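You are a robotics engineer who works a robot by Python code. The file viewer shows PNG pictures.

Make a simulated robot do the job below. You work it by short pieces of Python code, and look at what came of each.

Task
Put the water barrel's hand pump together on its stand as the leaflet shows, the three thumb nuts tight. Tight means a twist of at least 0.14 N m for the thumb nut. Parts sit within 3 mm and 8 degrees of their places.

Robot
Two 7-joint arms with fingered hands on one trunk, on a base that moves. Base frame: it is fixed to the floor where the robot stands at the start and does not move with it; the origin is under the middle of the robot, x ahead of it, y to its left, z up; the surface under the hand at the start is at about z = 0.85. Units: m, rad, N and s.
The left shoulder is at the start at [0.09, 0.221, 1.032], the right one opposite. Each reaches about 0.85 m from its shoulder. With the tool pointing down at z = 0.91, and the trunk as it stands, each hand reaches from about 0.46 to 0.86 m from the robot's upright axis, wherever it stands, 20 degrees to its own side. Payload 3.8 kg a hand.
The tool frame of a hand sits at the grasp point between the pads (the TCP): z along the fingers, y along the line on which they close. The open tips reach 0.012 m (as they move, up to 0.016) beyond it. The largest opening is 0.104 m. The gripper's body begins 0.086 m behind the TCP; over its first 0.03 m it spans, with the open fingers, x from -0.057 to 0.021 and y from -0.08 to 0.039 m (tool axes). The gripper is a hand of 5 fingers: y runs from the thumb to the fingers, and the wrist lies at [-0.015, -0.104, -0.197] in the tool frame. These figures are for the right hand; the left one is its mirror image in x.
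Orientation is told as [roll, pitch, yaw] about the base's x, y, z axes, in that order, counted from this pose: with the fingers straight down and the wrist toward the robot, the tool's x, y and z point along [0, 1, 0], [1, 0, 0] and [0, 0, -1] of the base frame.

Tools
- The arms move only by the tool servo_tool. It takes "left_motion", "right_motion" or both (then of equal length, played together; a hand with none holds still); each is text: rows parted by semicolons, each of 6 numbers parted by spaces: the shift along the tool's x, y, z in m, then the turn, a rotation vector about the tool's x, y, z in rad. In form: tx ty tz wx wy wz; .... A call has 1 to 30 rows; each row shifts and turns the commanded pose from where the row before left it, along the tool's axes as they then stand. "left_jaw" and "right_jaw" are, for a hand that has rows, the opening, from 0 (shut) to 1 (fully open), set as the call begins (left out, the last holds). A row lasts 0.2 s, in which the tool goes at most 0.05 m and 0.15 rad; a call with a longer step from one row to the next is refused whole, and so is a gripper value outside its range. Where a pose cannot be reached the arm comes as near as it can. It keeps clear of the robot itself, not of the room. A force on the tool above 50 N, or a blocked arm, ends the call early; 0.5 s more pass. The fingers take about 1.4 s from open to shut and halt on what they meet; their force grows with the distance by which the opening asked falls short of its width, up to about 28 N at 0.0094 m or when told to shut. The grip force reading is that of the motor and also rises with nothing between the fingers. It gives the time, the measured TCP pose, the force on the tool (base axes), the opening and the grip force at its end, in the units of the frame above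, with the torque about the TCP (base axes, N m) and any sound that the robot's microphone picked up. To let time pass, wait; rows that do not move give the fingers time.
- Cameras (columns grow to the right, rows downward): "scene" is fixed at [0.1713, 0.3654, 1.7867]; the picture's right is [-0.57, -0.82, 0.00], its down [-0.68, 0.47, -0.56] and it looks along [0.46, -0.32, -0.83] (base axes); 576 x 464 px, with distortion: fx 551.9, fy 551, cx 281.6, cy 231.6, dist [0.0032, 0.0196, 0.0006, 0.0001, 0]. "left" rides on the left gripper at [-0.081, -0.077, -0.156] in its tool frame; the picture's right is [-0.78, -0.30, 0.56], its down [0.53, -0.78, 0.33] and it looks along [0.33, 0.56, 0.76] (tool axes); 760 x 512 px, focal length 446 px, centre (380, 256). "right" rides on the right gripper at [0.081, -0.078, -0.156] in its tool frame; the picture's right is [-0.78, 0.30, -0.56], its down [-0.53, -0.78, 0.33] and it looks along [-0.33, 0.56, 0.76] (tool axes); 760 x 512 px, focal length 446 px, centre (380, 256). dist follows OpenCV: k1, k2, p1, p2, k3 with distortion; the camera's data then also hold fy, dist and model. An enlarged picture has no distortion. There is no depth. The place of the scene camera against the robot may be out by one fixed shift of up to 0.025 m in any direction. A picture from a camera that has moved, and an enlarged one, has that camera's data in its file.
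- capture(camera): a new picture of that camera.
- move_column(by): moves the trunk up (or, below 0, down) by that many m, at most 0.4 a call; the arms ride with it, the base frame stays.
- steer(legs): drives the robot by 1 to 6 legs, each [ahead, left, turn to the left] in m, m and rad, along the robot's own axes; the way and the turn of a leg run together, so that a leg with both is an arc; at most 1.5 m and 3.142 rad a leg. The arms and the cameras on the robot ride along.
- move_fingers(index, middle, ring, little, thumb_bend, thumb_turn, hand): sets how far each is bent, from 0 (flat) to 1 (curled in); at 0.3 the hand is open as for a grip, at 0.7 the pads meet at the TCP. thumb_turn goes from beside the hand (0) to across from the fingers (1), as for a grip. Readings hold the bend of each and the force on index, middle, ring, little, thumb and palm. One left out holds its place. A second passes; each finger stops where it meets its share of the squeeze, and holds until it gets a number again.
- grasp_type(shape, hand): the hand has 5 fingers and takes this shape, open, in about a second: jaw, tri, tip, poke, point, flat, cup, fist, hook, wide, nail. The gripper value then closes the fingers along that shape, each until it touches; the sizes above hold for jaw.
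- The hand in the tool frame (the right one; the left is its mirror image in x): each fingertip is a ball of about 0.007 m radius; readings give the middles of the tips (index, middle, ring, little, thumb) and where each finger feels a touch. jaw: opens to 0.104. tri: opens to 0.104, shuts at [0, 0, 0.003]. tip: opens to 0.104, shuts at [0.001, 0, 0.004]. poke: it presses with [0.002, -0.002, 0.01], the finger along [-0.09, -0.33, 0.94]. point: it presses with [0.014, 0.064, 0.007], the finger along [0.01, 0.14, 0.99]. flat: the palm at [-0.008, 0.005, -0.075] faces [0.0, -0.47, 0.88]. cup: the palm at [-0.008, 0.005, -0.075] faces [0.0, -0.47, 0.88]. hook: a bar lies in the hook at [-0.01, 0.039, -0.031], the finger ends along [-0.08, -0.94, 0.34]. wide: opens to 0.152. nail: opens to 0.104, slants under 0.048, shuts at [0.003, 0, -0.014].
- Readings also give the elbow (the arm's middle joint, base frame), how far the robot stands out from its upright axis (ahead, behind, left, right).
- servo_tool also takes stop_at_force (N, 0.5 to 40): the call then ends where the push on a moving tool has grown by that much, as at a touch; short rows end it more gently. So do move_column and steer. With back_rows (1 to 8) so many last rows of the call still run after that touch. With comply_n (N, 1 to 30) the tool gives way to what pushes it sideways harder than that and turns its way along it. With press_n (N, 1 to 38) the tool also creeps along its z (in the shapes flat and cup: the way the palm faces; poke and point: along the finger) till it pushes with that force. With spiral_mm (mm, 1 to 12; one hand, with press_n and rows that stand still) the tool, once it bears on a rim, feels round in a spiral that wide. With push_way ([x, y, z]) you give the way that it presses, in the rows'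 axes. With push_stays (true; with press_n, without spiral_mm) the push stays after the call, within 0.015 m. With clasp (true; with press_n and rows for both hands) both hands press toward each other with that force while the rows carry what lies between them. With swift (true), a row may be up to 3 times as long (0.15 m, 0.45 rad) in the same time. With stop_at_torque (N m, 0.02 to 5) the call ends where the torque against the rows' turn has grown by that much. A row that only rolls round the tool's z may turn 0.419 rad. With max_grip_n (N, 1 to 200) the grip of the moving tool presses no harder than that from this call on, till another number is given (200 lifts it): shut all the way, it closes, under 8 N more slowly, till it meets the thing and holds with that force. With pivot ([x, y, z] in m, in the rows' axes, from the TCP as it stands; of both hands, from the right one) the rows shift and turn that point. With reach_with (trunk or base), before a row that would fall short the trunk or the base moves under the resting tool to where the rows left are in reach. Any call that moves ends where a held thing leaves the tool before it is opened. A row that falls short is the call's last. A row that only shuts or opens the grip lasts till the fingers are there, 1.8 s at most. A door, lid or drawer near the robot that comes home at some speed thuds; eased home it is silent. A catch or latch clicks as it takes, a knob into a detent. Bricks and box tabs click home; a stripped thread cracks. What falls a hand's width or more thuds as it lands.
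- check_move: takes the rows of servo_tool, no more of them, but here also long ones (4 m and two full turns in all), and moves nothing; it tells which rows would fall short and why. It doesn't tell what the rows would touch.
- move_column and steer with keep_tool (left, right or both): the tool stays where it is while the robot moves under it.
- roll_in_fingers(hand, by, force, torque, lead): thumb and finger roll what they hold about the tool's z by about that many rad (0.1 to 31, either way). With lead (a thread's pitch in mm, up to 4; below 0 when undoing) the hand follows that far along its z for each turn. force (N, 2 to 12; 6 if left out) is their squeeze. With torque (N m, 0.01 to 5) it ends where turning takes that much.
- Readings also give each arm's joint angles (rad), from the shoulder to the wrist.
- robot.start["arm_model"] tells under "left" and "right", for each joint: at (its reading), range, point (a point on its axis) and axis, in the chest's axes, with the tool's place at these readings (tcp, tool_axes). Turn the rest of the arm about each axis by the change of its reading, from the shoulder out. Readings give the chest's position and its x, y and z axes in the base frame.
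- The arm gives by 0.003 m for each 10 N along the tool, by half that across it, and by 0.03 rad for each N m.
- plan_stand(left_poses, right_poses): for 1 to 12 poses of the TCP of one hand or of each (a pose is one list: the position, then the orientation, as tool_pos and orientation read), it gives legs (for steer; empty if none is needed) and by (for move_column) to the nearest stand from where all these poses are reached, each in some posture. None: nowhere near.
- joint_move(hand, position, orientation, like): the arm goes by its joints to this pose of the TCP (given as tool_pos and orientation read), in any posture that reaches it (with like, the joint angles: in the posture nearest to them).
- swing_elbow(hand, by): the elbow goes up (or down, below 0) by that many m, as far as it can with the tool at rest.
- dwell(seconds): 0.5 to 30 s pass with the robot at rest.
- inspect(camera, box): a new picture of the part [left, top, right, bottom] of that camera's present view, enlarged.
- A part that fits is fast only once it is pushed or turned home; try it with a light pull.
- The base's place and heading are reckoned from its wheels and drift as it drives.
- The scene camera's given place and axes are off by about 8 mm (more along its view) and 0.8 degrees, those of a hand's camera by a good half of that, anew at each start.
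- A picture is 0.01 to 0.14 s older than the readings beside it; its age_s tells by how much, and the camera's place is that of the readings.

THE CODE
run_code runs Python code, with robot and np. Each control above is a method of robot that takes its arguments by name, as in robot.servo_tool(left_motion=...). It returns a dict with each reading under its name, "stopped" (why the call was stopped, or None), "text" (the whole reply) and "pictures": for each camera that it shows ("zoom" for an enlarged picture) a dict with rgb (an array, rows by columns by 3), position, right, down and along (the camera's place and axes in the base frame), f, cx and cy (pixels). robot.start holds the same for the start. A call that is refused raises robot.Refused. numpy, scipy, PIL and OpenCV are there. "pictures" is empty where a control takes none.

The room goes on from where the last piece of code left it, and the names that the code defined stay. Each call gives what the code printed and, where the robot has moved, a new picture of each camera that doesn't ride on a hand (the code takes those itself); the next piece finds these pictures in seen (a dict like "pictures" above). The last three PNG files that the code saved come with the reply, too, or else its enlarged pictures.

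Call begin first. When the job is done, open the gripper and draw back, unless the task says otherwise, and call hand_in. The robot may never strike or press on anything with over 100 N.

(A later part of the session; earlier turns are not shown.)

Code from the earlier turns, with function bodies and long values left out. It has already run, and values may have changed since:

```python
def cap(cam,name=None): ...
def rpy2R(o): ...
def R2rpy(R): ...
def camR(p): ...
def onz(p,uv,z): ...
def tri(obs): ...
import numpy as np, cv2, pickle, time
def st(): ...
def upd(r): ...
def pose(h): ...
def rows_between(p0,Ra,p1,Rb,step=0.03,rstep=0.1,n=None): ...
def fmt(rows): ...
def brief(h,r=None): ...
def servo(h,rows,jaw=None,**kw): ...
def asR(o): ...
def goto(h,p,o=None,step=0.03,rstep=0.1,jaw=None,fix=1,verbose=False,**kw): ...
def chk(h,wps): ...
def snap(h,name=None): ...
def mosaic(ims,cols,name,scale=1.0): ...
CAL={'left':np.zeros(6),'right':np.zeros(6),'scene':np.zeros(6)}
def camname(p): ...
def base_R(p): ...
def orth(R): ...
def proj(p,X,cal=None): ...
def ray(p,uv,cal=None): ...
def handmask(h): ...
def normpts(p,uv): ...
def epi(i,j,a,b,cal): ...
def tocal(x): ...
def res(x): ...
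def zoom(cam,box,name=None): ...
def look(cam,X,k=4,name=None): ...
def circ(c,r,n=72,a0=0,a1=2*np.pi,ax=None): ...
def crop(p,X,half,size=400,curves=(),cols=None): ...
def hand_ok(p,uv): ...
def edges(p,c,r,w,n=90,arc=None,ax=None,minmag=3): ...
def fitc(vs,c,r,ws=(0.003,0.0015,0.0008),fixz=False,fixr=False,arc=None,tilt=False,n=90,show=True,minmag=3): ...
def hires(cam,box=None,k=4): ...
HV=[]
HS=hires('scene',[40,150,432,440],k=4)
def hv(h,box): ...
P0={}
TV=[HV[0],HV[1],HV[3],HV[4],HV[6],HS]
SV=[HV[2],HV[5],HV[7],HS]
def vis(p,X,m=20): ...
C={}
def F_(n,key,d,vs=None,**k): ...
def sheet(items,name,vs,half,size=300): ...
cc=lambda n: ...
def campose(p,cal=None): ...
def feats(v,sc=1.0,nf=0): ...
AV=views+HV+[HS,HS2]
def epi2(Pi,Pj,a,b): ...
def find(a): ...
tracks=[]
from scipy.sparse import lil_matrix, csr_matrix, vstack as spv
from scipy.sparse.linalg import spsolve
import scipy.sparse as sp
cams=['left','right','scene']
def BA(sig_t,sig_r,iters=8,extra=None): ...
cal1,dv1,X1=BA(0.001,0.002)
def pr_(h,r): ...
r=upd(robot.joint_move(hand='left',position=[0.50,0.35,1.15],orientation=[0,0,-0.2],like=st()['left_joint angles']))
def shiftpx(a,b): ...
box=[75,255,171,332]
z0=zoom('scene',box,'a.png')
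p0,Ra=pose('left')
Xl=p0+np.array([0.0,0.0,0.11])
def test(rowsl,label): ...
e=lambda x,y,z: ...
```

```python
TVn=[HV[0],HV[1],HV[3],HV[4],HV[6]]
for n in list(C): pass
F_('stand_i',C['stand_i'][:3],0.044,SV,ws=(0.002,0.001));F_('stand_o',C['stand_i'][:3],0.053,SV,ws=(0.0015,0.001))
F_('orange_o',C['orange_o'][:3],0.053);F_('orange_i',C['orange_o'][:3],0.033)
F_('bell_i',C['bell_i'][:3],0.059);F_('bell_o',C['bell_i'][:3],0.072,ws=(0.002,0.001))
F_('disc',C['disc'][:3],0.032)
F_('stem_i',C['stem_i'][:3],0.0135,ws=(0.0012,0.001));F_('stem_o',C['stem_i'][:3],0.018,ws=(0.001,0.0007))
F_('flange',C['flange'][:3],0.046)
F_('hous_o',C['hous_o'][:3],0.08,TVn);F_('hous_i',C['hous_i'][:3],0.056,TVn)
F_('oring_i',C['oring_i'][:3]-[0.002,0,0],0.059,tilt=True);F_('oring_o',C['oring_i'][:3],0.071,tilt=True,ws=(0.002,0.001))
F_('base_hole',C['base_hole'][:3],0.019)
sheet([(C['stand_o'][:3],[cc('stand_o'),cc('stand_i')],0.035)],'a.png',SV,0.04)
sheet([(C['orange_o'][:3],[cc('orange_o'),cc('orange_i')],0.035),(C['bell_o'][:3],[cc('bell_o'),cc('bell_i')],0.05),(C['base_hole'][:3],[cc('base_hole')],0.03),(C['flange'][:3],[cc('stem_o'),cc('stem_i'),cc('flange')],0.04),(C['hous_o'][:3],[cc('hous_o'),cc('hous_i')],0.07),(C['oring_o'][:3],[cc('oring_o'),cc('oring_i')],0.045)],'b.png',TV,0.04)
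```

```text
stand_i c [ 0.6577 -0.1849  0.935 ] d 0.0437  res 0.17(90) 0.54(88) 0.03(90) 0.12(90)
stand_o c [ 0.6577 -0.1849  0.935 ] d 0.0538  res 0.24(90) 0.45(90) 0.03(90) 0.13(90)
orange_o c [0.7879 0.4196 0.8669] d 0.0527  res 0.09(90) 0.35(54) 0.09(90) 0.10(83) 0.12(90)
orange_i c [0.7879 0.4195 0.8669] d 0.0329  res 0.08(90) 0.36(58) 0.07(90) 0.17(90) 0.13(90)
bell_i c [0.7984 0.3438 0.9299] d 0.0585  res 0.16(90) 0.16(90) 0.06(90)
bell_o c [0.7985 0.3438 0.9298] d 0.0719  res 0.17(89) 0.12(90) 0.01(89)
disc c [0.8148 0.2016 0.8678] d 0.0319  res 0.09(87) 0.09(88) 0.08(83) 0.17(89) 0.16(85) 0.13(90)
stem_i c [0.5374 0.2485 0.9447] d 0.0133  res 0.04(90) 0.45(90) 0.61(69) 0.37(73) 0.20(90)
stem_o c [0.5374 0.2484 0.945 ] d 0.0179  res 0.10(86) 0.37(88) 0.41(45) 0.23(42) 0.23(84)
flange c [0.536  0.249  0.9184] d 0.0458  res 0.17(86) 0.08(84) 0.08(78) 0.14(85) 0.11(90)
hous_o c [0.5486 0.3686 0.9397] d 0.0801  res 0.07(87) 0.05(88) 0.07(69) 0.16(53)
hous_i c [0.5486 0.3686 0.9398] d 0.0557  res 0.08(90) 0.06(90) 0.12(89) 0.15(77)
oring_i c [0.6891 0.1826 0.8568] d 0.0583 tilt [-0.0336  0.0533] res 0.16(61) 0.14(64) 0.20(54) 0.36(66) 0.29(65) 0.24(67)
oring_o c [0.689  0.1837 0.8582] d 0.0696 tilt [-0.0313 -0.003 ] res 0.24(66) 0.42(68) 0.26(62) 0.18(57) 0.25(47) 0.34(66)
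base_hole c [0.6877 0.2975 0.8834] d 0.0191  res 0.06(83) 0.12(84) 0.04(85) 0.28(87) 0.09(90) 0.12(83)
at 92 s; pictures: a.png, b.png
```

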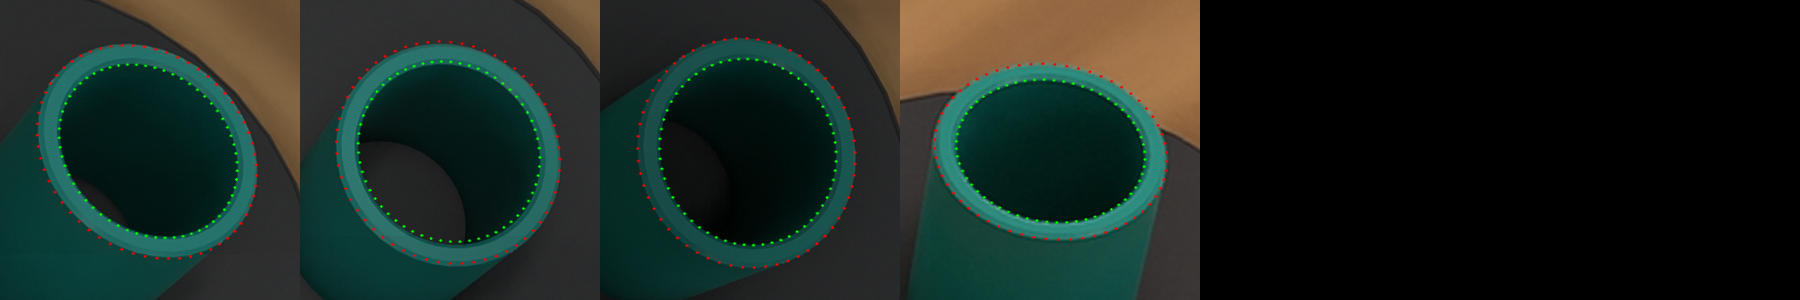

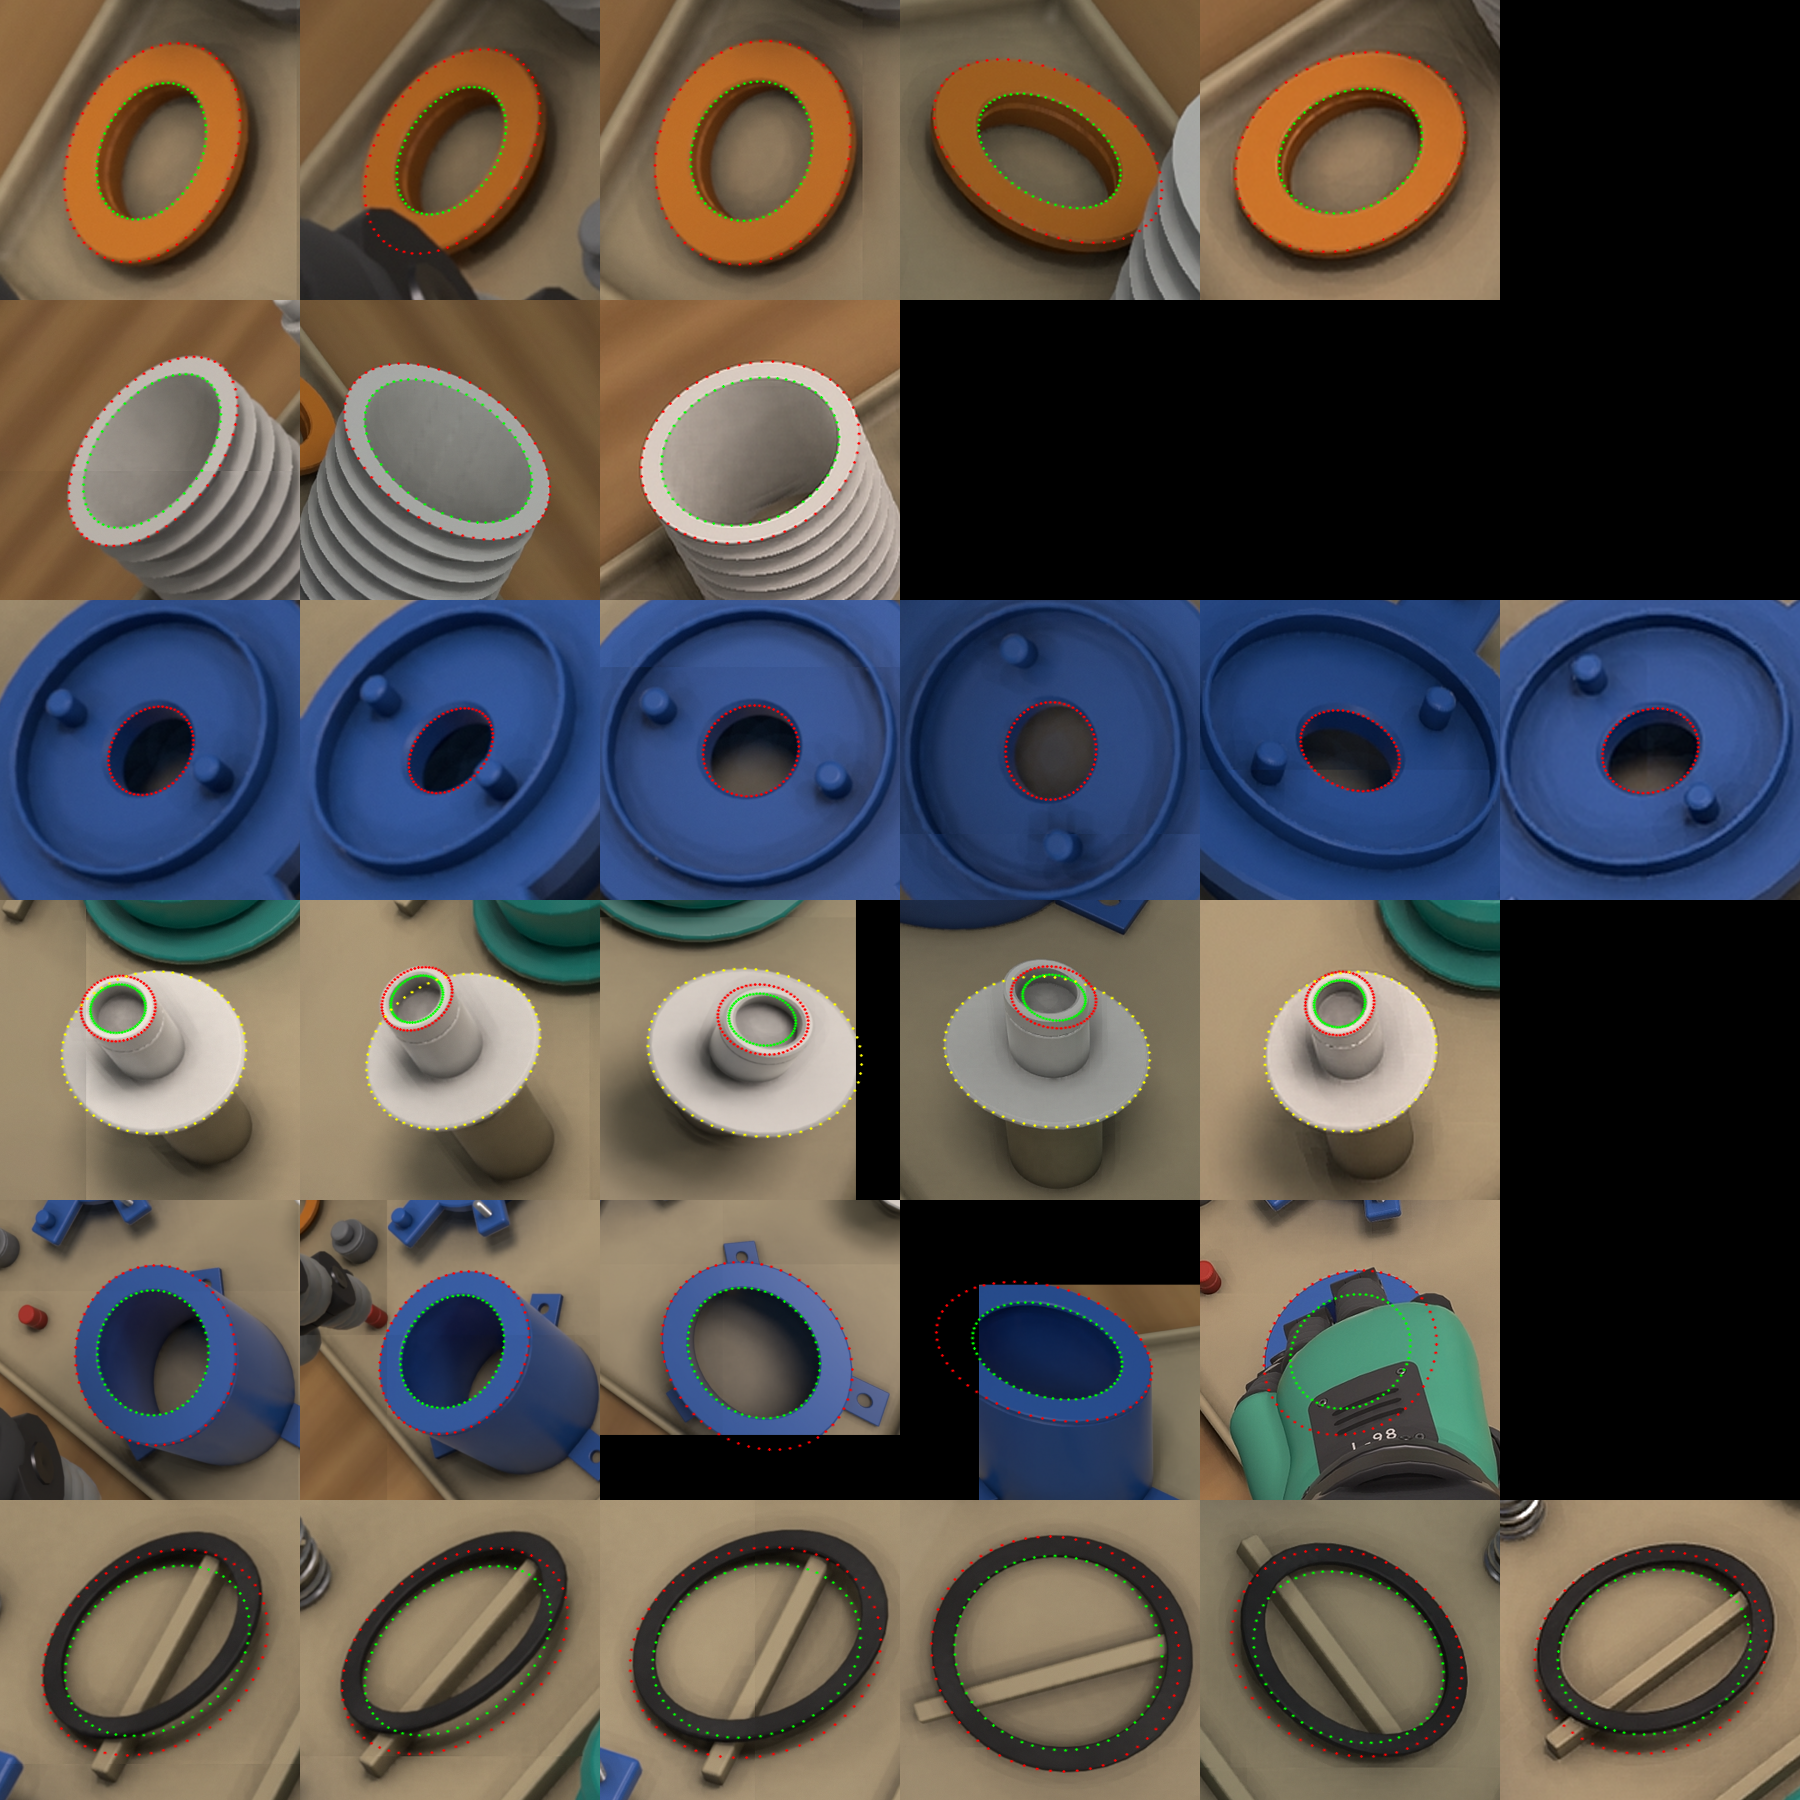

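```python
def fitc2(vs,x0,**k):
    return fitc(vs,x0[:3],x0[3],ax0=x0[4:],**k)
src=open('lib3.py').read()
s=src[src.index('def fitc'):src.index('def hires',src.index('def fitc'))].replace("minmag=3):\n    x=np.r_[c[:3],r,0,0]","minmag=3,ax0=(0,0)):\n    x=np.r_[c[:3],r,ax0]")
exec(s);open('lib3.py','a').write(s)
F_('oring_o',[0.687,0.183,0.866],0.071,tilt=True,ax0=(0,0.17));F_('oring_i',C['oring_o'][:3],0.059,tilt=True,ax0=C['oring_o'][4:],ws=(0.0015,0.001))
F_('stem_i',[0.536,0.249,0.9485],0.0135,ws=(0.0012,0.001));F_('stem_o',C['stem_i'][:3],0.018,ws=(0.001,0.0007))
F_('base_rim',C['base_hole'][:3]+[0,0,0.007],0.057)
F_('base_out',C['base_hole'][:3]+[0,0,0.001],0.080)
F_('push_top',P0['push']+[-0.001,0,0.002],0.048);F_('push_fl',P0['push']+[-0.001,0,-0.026],0.07)
F_('stand_base',[0.6577,-0.1849,0.866],0.16,SV)
sheet([(C['oring_o'][:3],[cc('oring_o'),cc('oring_i')],0.045),(C['base_hole'][:3],[cc('base_rim'),cc('base_out')],0.08),(C['push_top'][:3],[cc('push_top'),cc('push_fl')],0.05),(C['flange'][:3],[cc('stem_o'),cc('stem_i'),cc('flange')],0.04)],'b.png',TV,0.04)
def side(p,c,z0,z1,half,ppm=8,grid=True):
    """picture warped on the upright plane through c that faces the camera; ppm pixels a mm"""
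    o,R=campose(p);d=np.array(c[:2])-o[:2];d/=np.linalg.norm(d);rt=np.array([d[1],-d[0],0])
    W=int(2*half*1000*ppm);H=int((z1-z0)*1000*ppm)
    uu,vv=np.meshgrid((np.arange(W)+.5)/ppm/1000-half,z1-(np.arange(H)+.5)/ppm/1000)
    X=np.array([c[0],c[1],0])+uu.reshape(-1,1)*rt+vv.reshape(-1,1)*np.array([0,0,1.])
    uv=proj(p,X).reshape(H,W,2).astype(np.float32);im=cv2.remap(p['rgb'],uv[...,0],uv[...,1],cv2.INTER_CUBIC)
    if grid:
        for z in np.arange(np.ceil(z0*200)/200,z1,0.005):
            y=int((z1-z)*1000*ppm);big=abs(z*100-round(z*100))<0.01
            cv2.line(im,(0,y),(14 if big else 7,y),(255,255,0),1);cv2.line(im,(W//2-2,y),(W//2+2,y),(255,255,0),1)
            if big: cv2.putText(im,'%d'%round(z*1000),(16,y+4),0,0.4,(255,255,0),1,cv2.LINE_AA)
        for x in np.arange(-np.floor(half*200)/200,half,0.005):
            u=int((x+half)*1000*ppm);cv2.line(im,(u,H-1),(u,H-(14 if abs(x)<1e-6 else 7)),(255,255,0),1)
    return im
for n in ['riser','spring','nutA','nutB','nutC','redA','redB','brass','gcap','spout']:
    pass
ims=[]
names=['brass','gcap','redA','redB','spring','nutA']
for v in (HV[1],HV[6],HV[0]):
    ims+=[side(v,P0[n],0.845,0.905,0.02,7) for n in names]
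mosaic(ims,6,'a.png')
```

```text
oring_o c [0.6883 0.1817 0.8651] d 0.0720 tilt [-0.0235  0.1754] res 0.04(83) 0.09(86) 0.10(75) 0.11(90) 0.11(85) 0.12(80)
oring_i c [0.6883 0.1815 0.8661] d 0.0586 tilt [-0.0243  0.2049] res 0.09(81) 0.12(78) 0.15(85) 0.30(89) 0.11(72) 0.12(84)
stem_i c [0.536  0.249  0.9476] d 0.0132  res 0.08(90) 0.06(90) 0.21(90) 0.03(90) 0.11(90)
stem_o c [0.5358 0.2488 0.9481] d 0.0176  res 0.22(89) 0.14(90) 0.29(62) 0.13(85) 0.11(86)
base_rim c [0.6874 0.2975 0.8893] d 0.0562  res 0.15(89) 0.27(87) 0.13(83) 0.11(83) 0.11(82) 0.17(90)
base_out c [0.6878 0.2975 0.8834] d 0.0817  res 0.06(69) 0.10(66) 0.07(66) 0.17(66) 0.14(65) 0.12(69)
push_top c [0.5815 0.1769 0.8946] d 0.0466  res 0.23(65) 0.38(53) 0.29(64) 0.17(37) 0.34(61) 0.43(78)
push_fl c [0.5826 0.1766 0.8646] d 0.0716  res 0.11(68) 0.10(64) 0.08(70) 0.32(52) 0.09(87) 0.12(78)
stand_base c [ 0.6575 -0.1849  0.8663] d 0.1590  res 0.13(71) 0.34(80) 0.12(88) 0.14(81)
at 92 s; pictures: b.png, a.png
```

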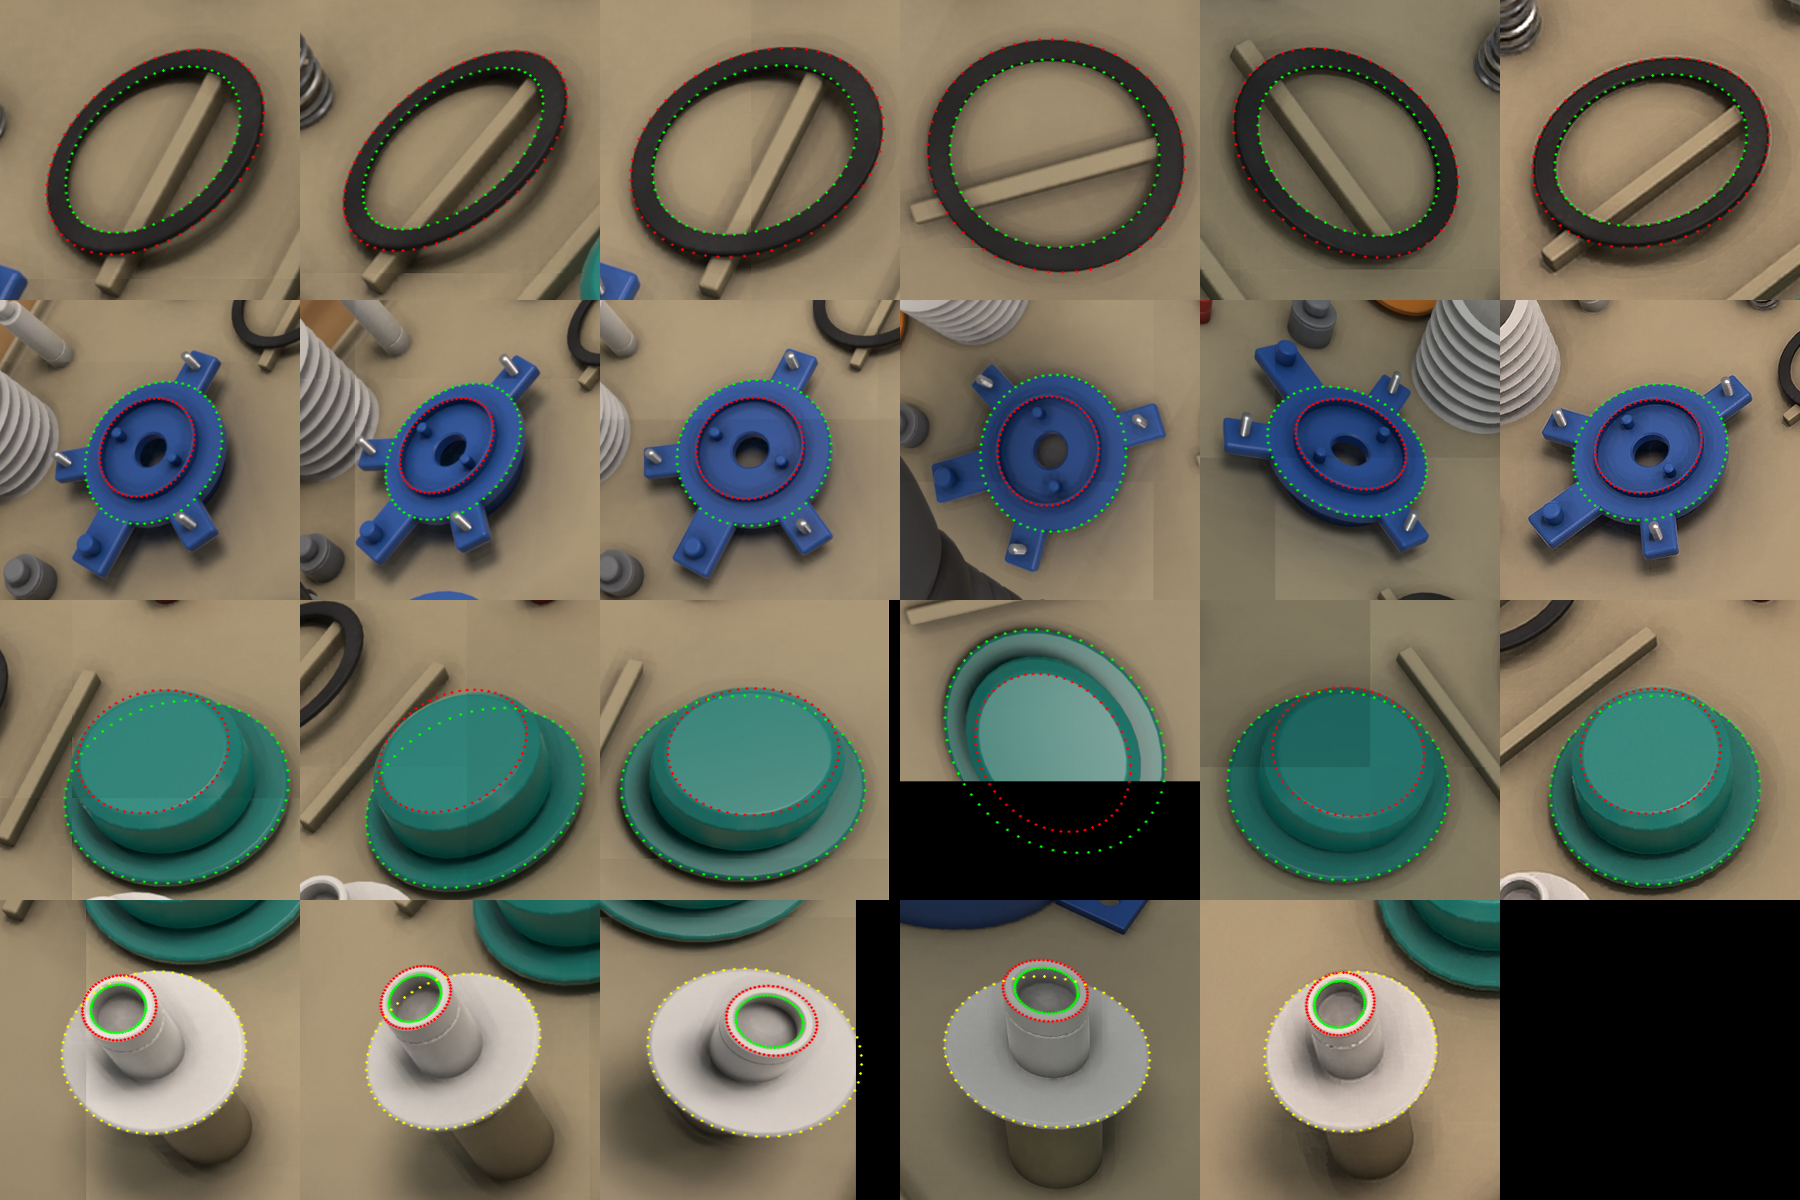

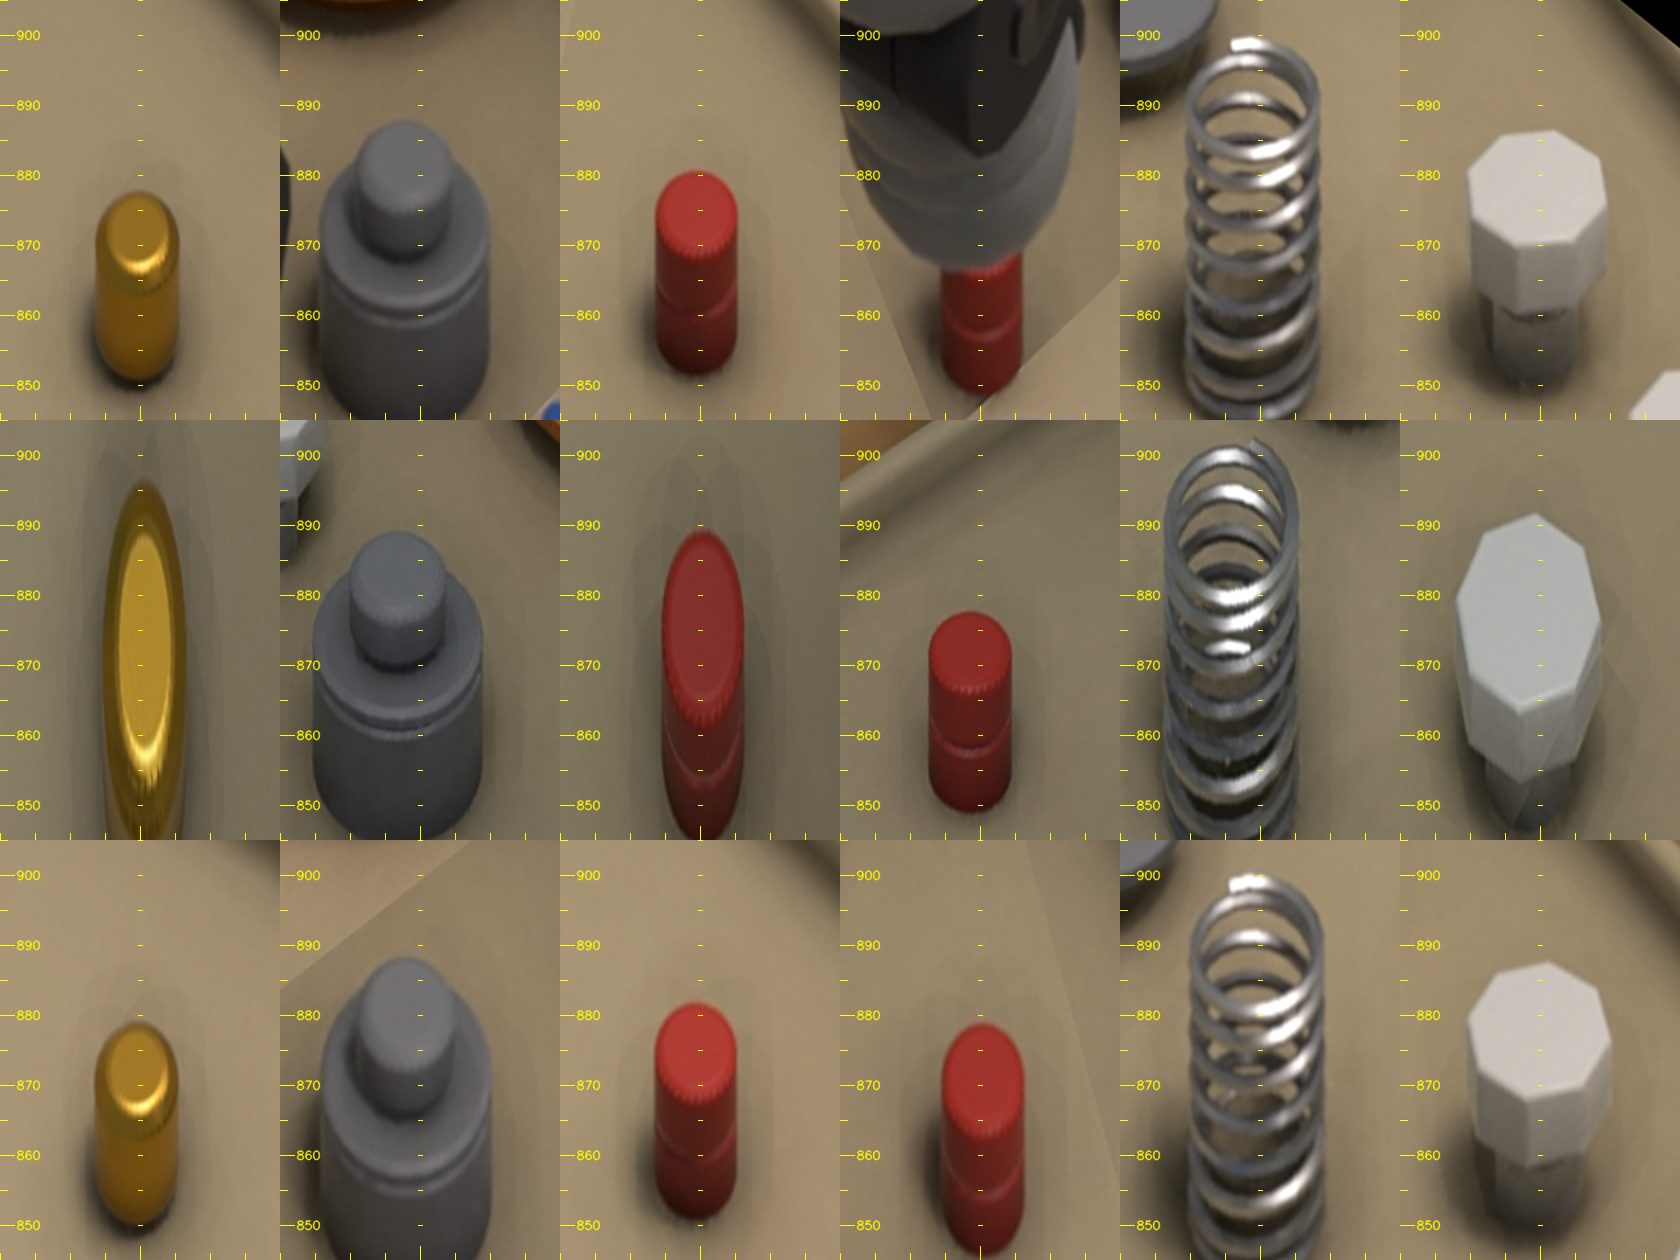

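```python
def fit_any(n,X,d,vs=None,rng=0.004,**k):
    """coarse search of x,y,z by edge strength, then circle fit"""
    vs=[v for v in (vs or TV) if vis(v,X)];best=None
    for v in vs:
        if 'gm' not in v:
            sm=cv2.GaussianBlur(v['rgb'].astype(np.float32),(0,0),1.8)
            v['gm']=np.sqrt((cv2.Sobel(sm,cv2.CV_32F,1,0)**2+cv2.Sobel(sm,cv2.CV_32F,0,1)**2).sum(2))
    g=np.arange(-rng,rng+1e-9,0.0005);G=np.array(np.meshgrid(g,g,g)).reshape(3,-1).T+X
    ring=circ([0,0,0],d/2,24);sc=np.zeros(len(G))
    for v in vs:
        uv=proj(v,(G[:,None,:]+ring[None]).reshape(-1,3));H,W=v['gm'].shape
        val=v['gm'][np.clip(uv[:,1].round().astype(int),0,H-1),np.clip(uv[:,0].round().astype(int),0,W-1)].reshape(len(G),-1)
        s=np.sqrt(val).mean(1);sc+=s/s.max()
    return F_(n,G[sc.argmax()],d,vs,ws=(0.0008,0.0005),**k)
fit_any('brass_top',P0['brass']+[0,0,0.002],0.009)
fit_any('redA_top',P0['redA']+[0,0,0.002],0.011)
fit_any('redB_top',P0['redB']+[-0.002,0,0.004],0.011)
fit_any('gcap_top',P0['gcap']+[-0.003,0,0.004],0.013)
fit_any('gcap_sh',P0['gcap']+[-0.003,0,-0.004],0.0235)
fit_any('spring_top',P0['spring']+[-0.002,0,0.004],0.0175)
for n in 'ABC': fit_any('nut'+n,P0['nut'+n]+[-0.001,0,0.002],0.0193)
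fit_any('riser_top',P0['riser']+[-0.003,0,0.005],0.009)
fit_any('riser_sh',C['riser_top'][:3]+[0,0,-0.008],0.0155)
fit_any('spout_top',P0['spout']+[-0.002,0,0.005],0.015)
sheet([(C[n][:3]-[0,0,0.005],[cc(n)]+([cc(n2)] if n2 else []),0.02) for n,n2 in [('brass_top',0),('redA_top',0),('redB_top',0),('gcap_top','gcap_sh'),('spring_top',0),('nutA',0)]],'a.png',TV,0.02)
sheet([(C[n][:3]-[0,0,0.005],[cc(n)]+([cc(n2)] if n2 else []),0.02) for n,n2 in [('nutB',0),('nutC',0),('riser_top','riser_sh'),('spout_top',0)]],'b.png',TV,0.02)
def top(p,c,z,half,ppm=8):
    """picture warped on the level plane z: up is +x, left is +y"""
    W=int(2*half*1000*ppm);a=half-(np.arange(W)+.5)/ppm/1000
    yy,xx=np.meshgrid(a,a);X=np.c_[xx.ravel()+c[0],yy.ravel()+c[1],np.full(W*W,z)]
    uv=proj(p,X).reshape(W,W,2).astype(np.float32);return cv2.remap(p['rgb'],uv[...,0],uv[...,1],cv2.INTER_CUBIC)
mosaic([top(v,C['base_hole'],0.8842,0.08,4) for v in (HV[3],HV[4],HS)]+[top(v,C['hous_o'],0.862,0.08,4) for v in (HV[0],HV[1],HV[3])],3,'c.png')
```

```text
brass_top c [0.5537 0.0888 0.8696] d 0.0094  res 0.15(80) 0.15(79) 0.22(69) 0.22(86)
redA_top c [0.6321 0.1008 0.8737] d 0.0117  res 0.07(86) 0.12(86) 0.13(87) 0.06(89) 0.12(88)
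redB_top c [0.6614 0.4123 0.8736] d 0.0116  res 0.07(88) 0.14(88) 0.19(85) 0.11(89)
gcap_top c [0.7169 0.3946 0.8831] d 0.0138  res 0.09(85) 0.23(87) 0.07(66) 0.31(81) 0.18(87) 0.13(81)
gcap_sh c [0.717  0.3947 0.8747] d 0.0241  res 0.08(80) 0.15(73) 0.09(88) 0.32(85) 0.24(73) 0.12(88)
spring_top c [0.7552 0.1945 0.8892] d 0.0174  res 0.14(72) 0.15(64) 0.17(73) 0.26(64) 0.14(66) 0.61(75)
nutA c [0.7555 0.1179 0.8802] d 0.0195  res 0.16(90) 0.18(90) 0.20(88) 0.18(82) 0.15(90) 0.13(90)
nutB c [0.7111 0.1117 0.8802] d 0.0195  res 0.16(90) 0.17(90) 0.15(89) 0.22(81) 0.17(90) 0.13(90)
nutC c [0.7194 0.4349 0.88  ] d 0.0195  res 0.14(89) 0.15(84) 0.19(88) 0.15(90)
riser_top c [0.8093 0.2765 0.9258] d 0.0099  res 0.08(90) 0.16(90) 0.07(90) 0.17(89) 0.12(90) 0.12(90)
riser_sh c [0.809  0.2758 0.9186] d 0.0152  res 0.20(56) 0.17(58) 0.28(42) 0.10(42) 0.46(42) 0.51(69)
spout_top c [0.8415 0.1554 0.884 ] d 0.0165  res 0.09(90) 0.11(85) 0.11(90) 0.12(88) 0.15(87) 0.13(90)
at 92 s; pictures: a.png, b.png, c.png
```

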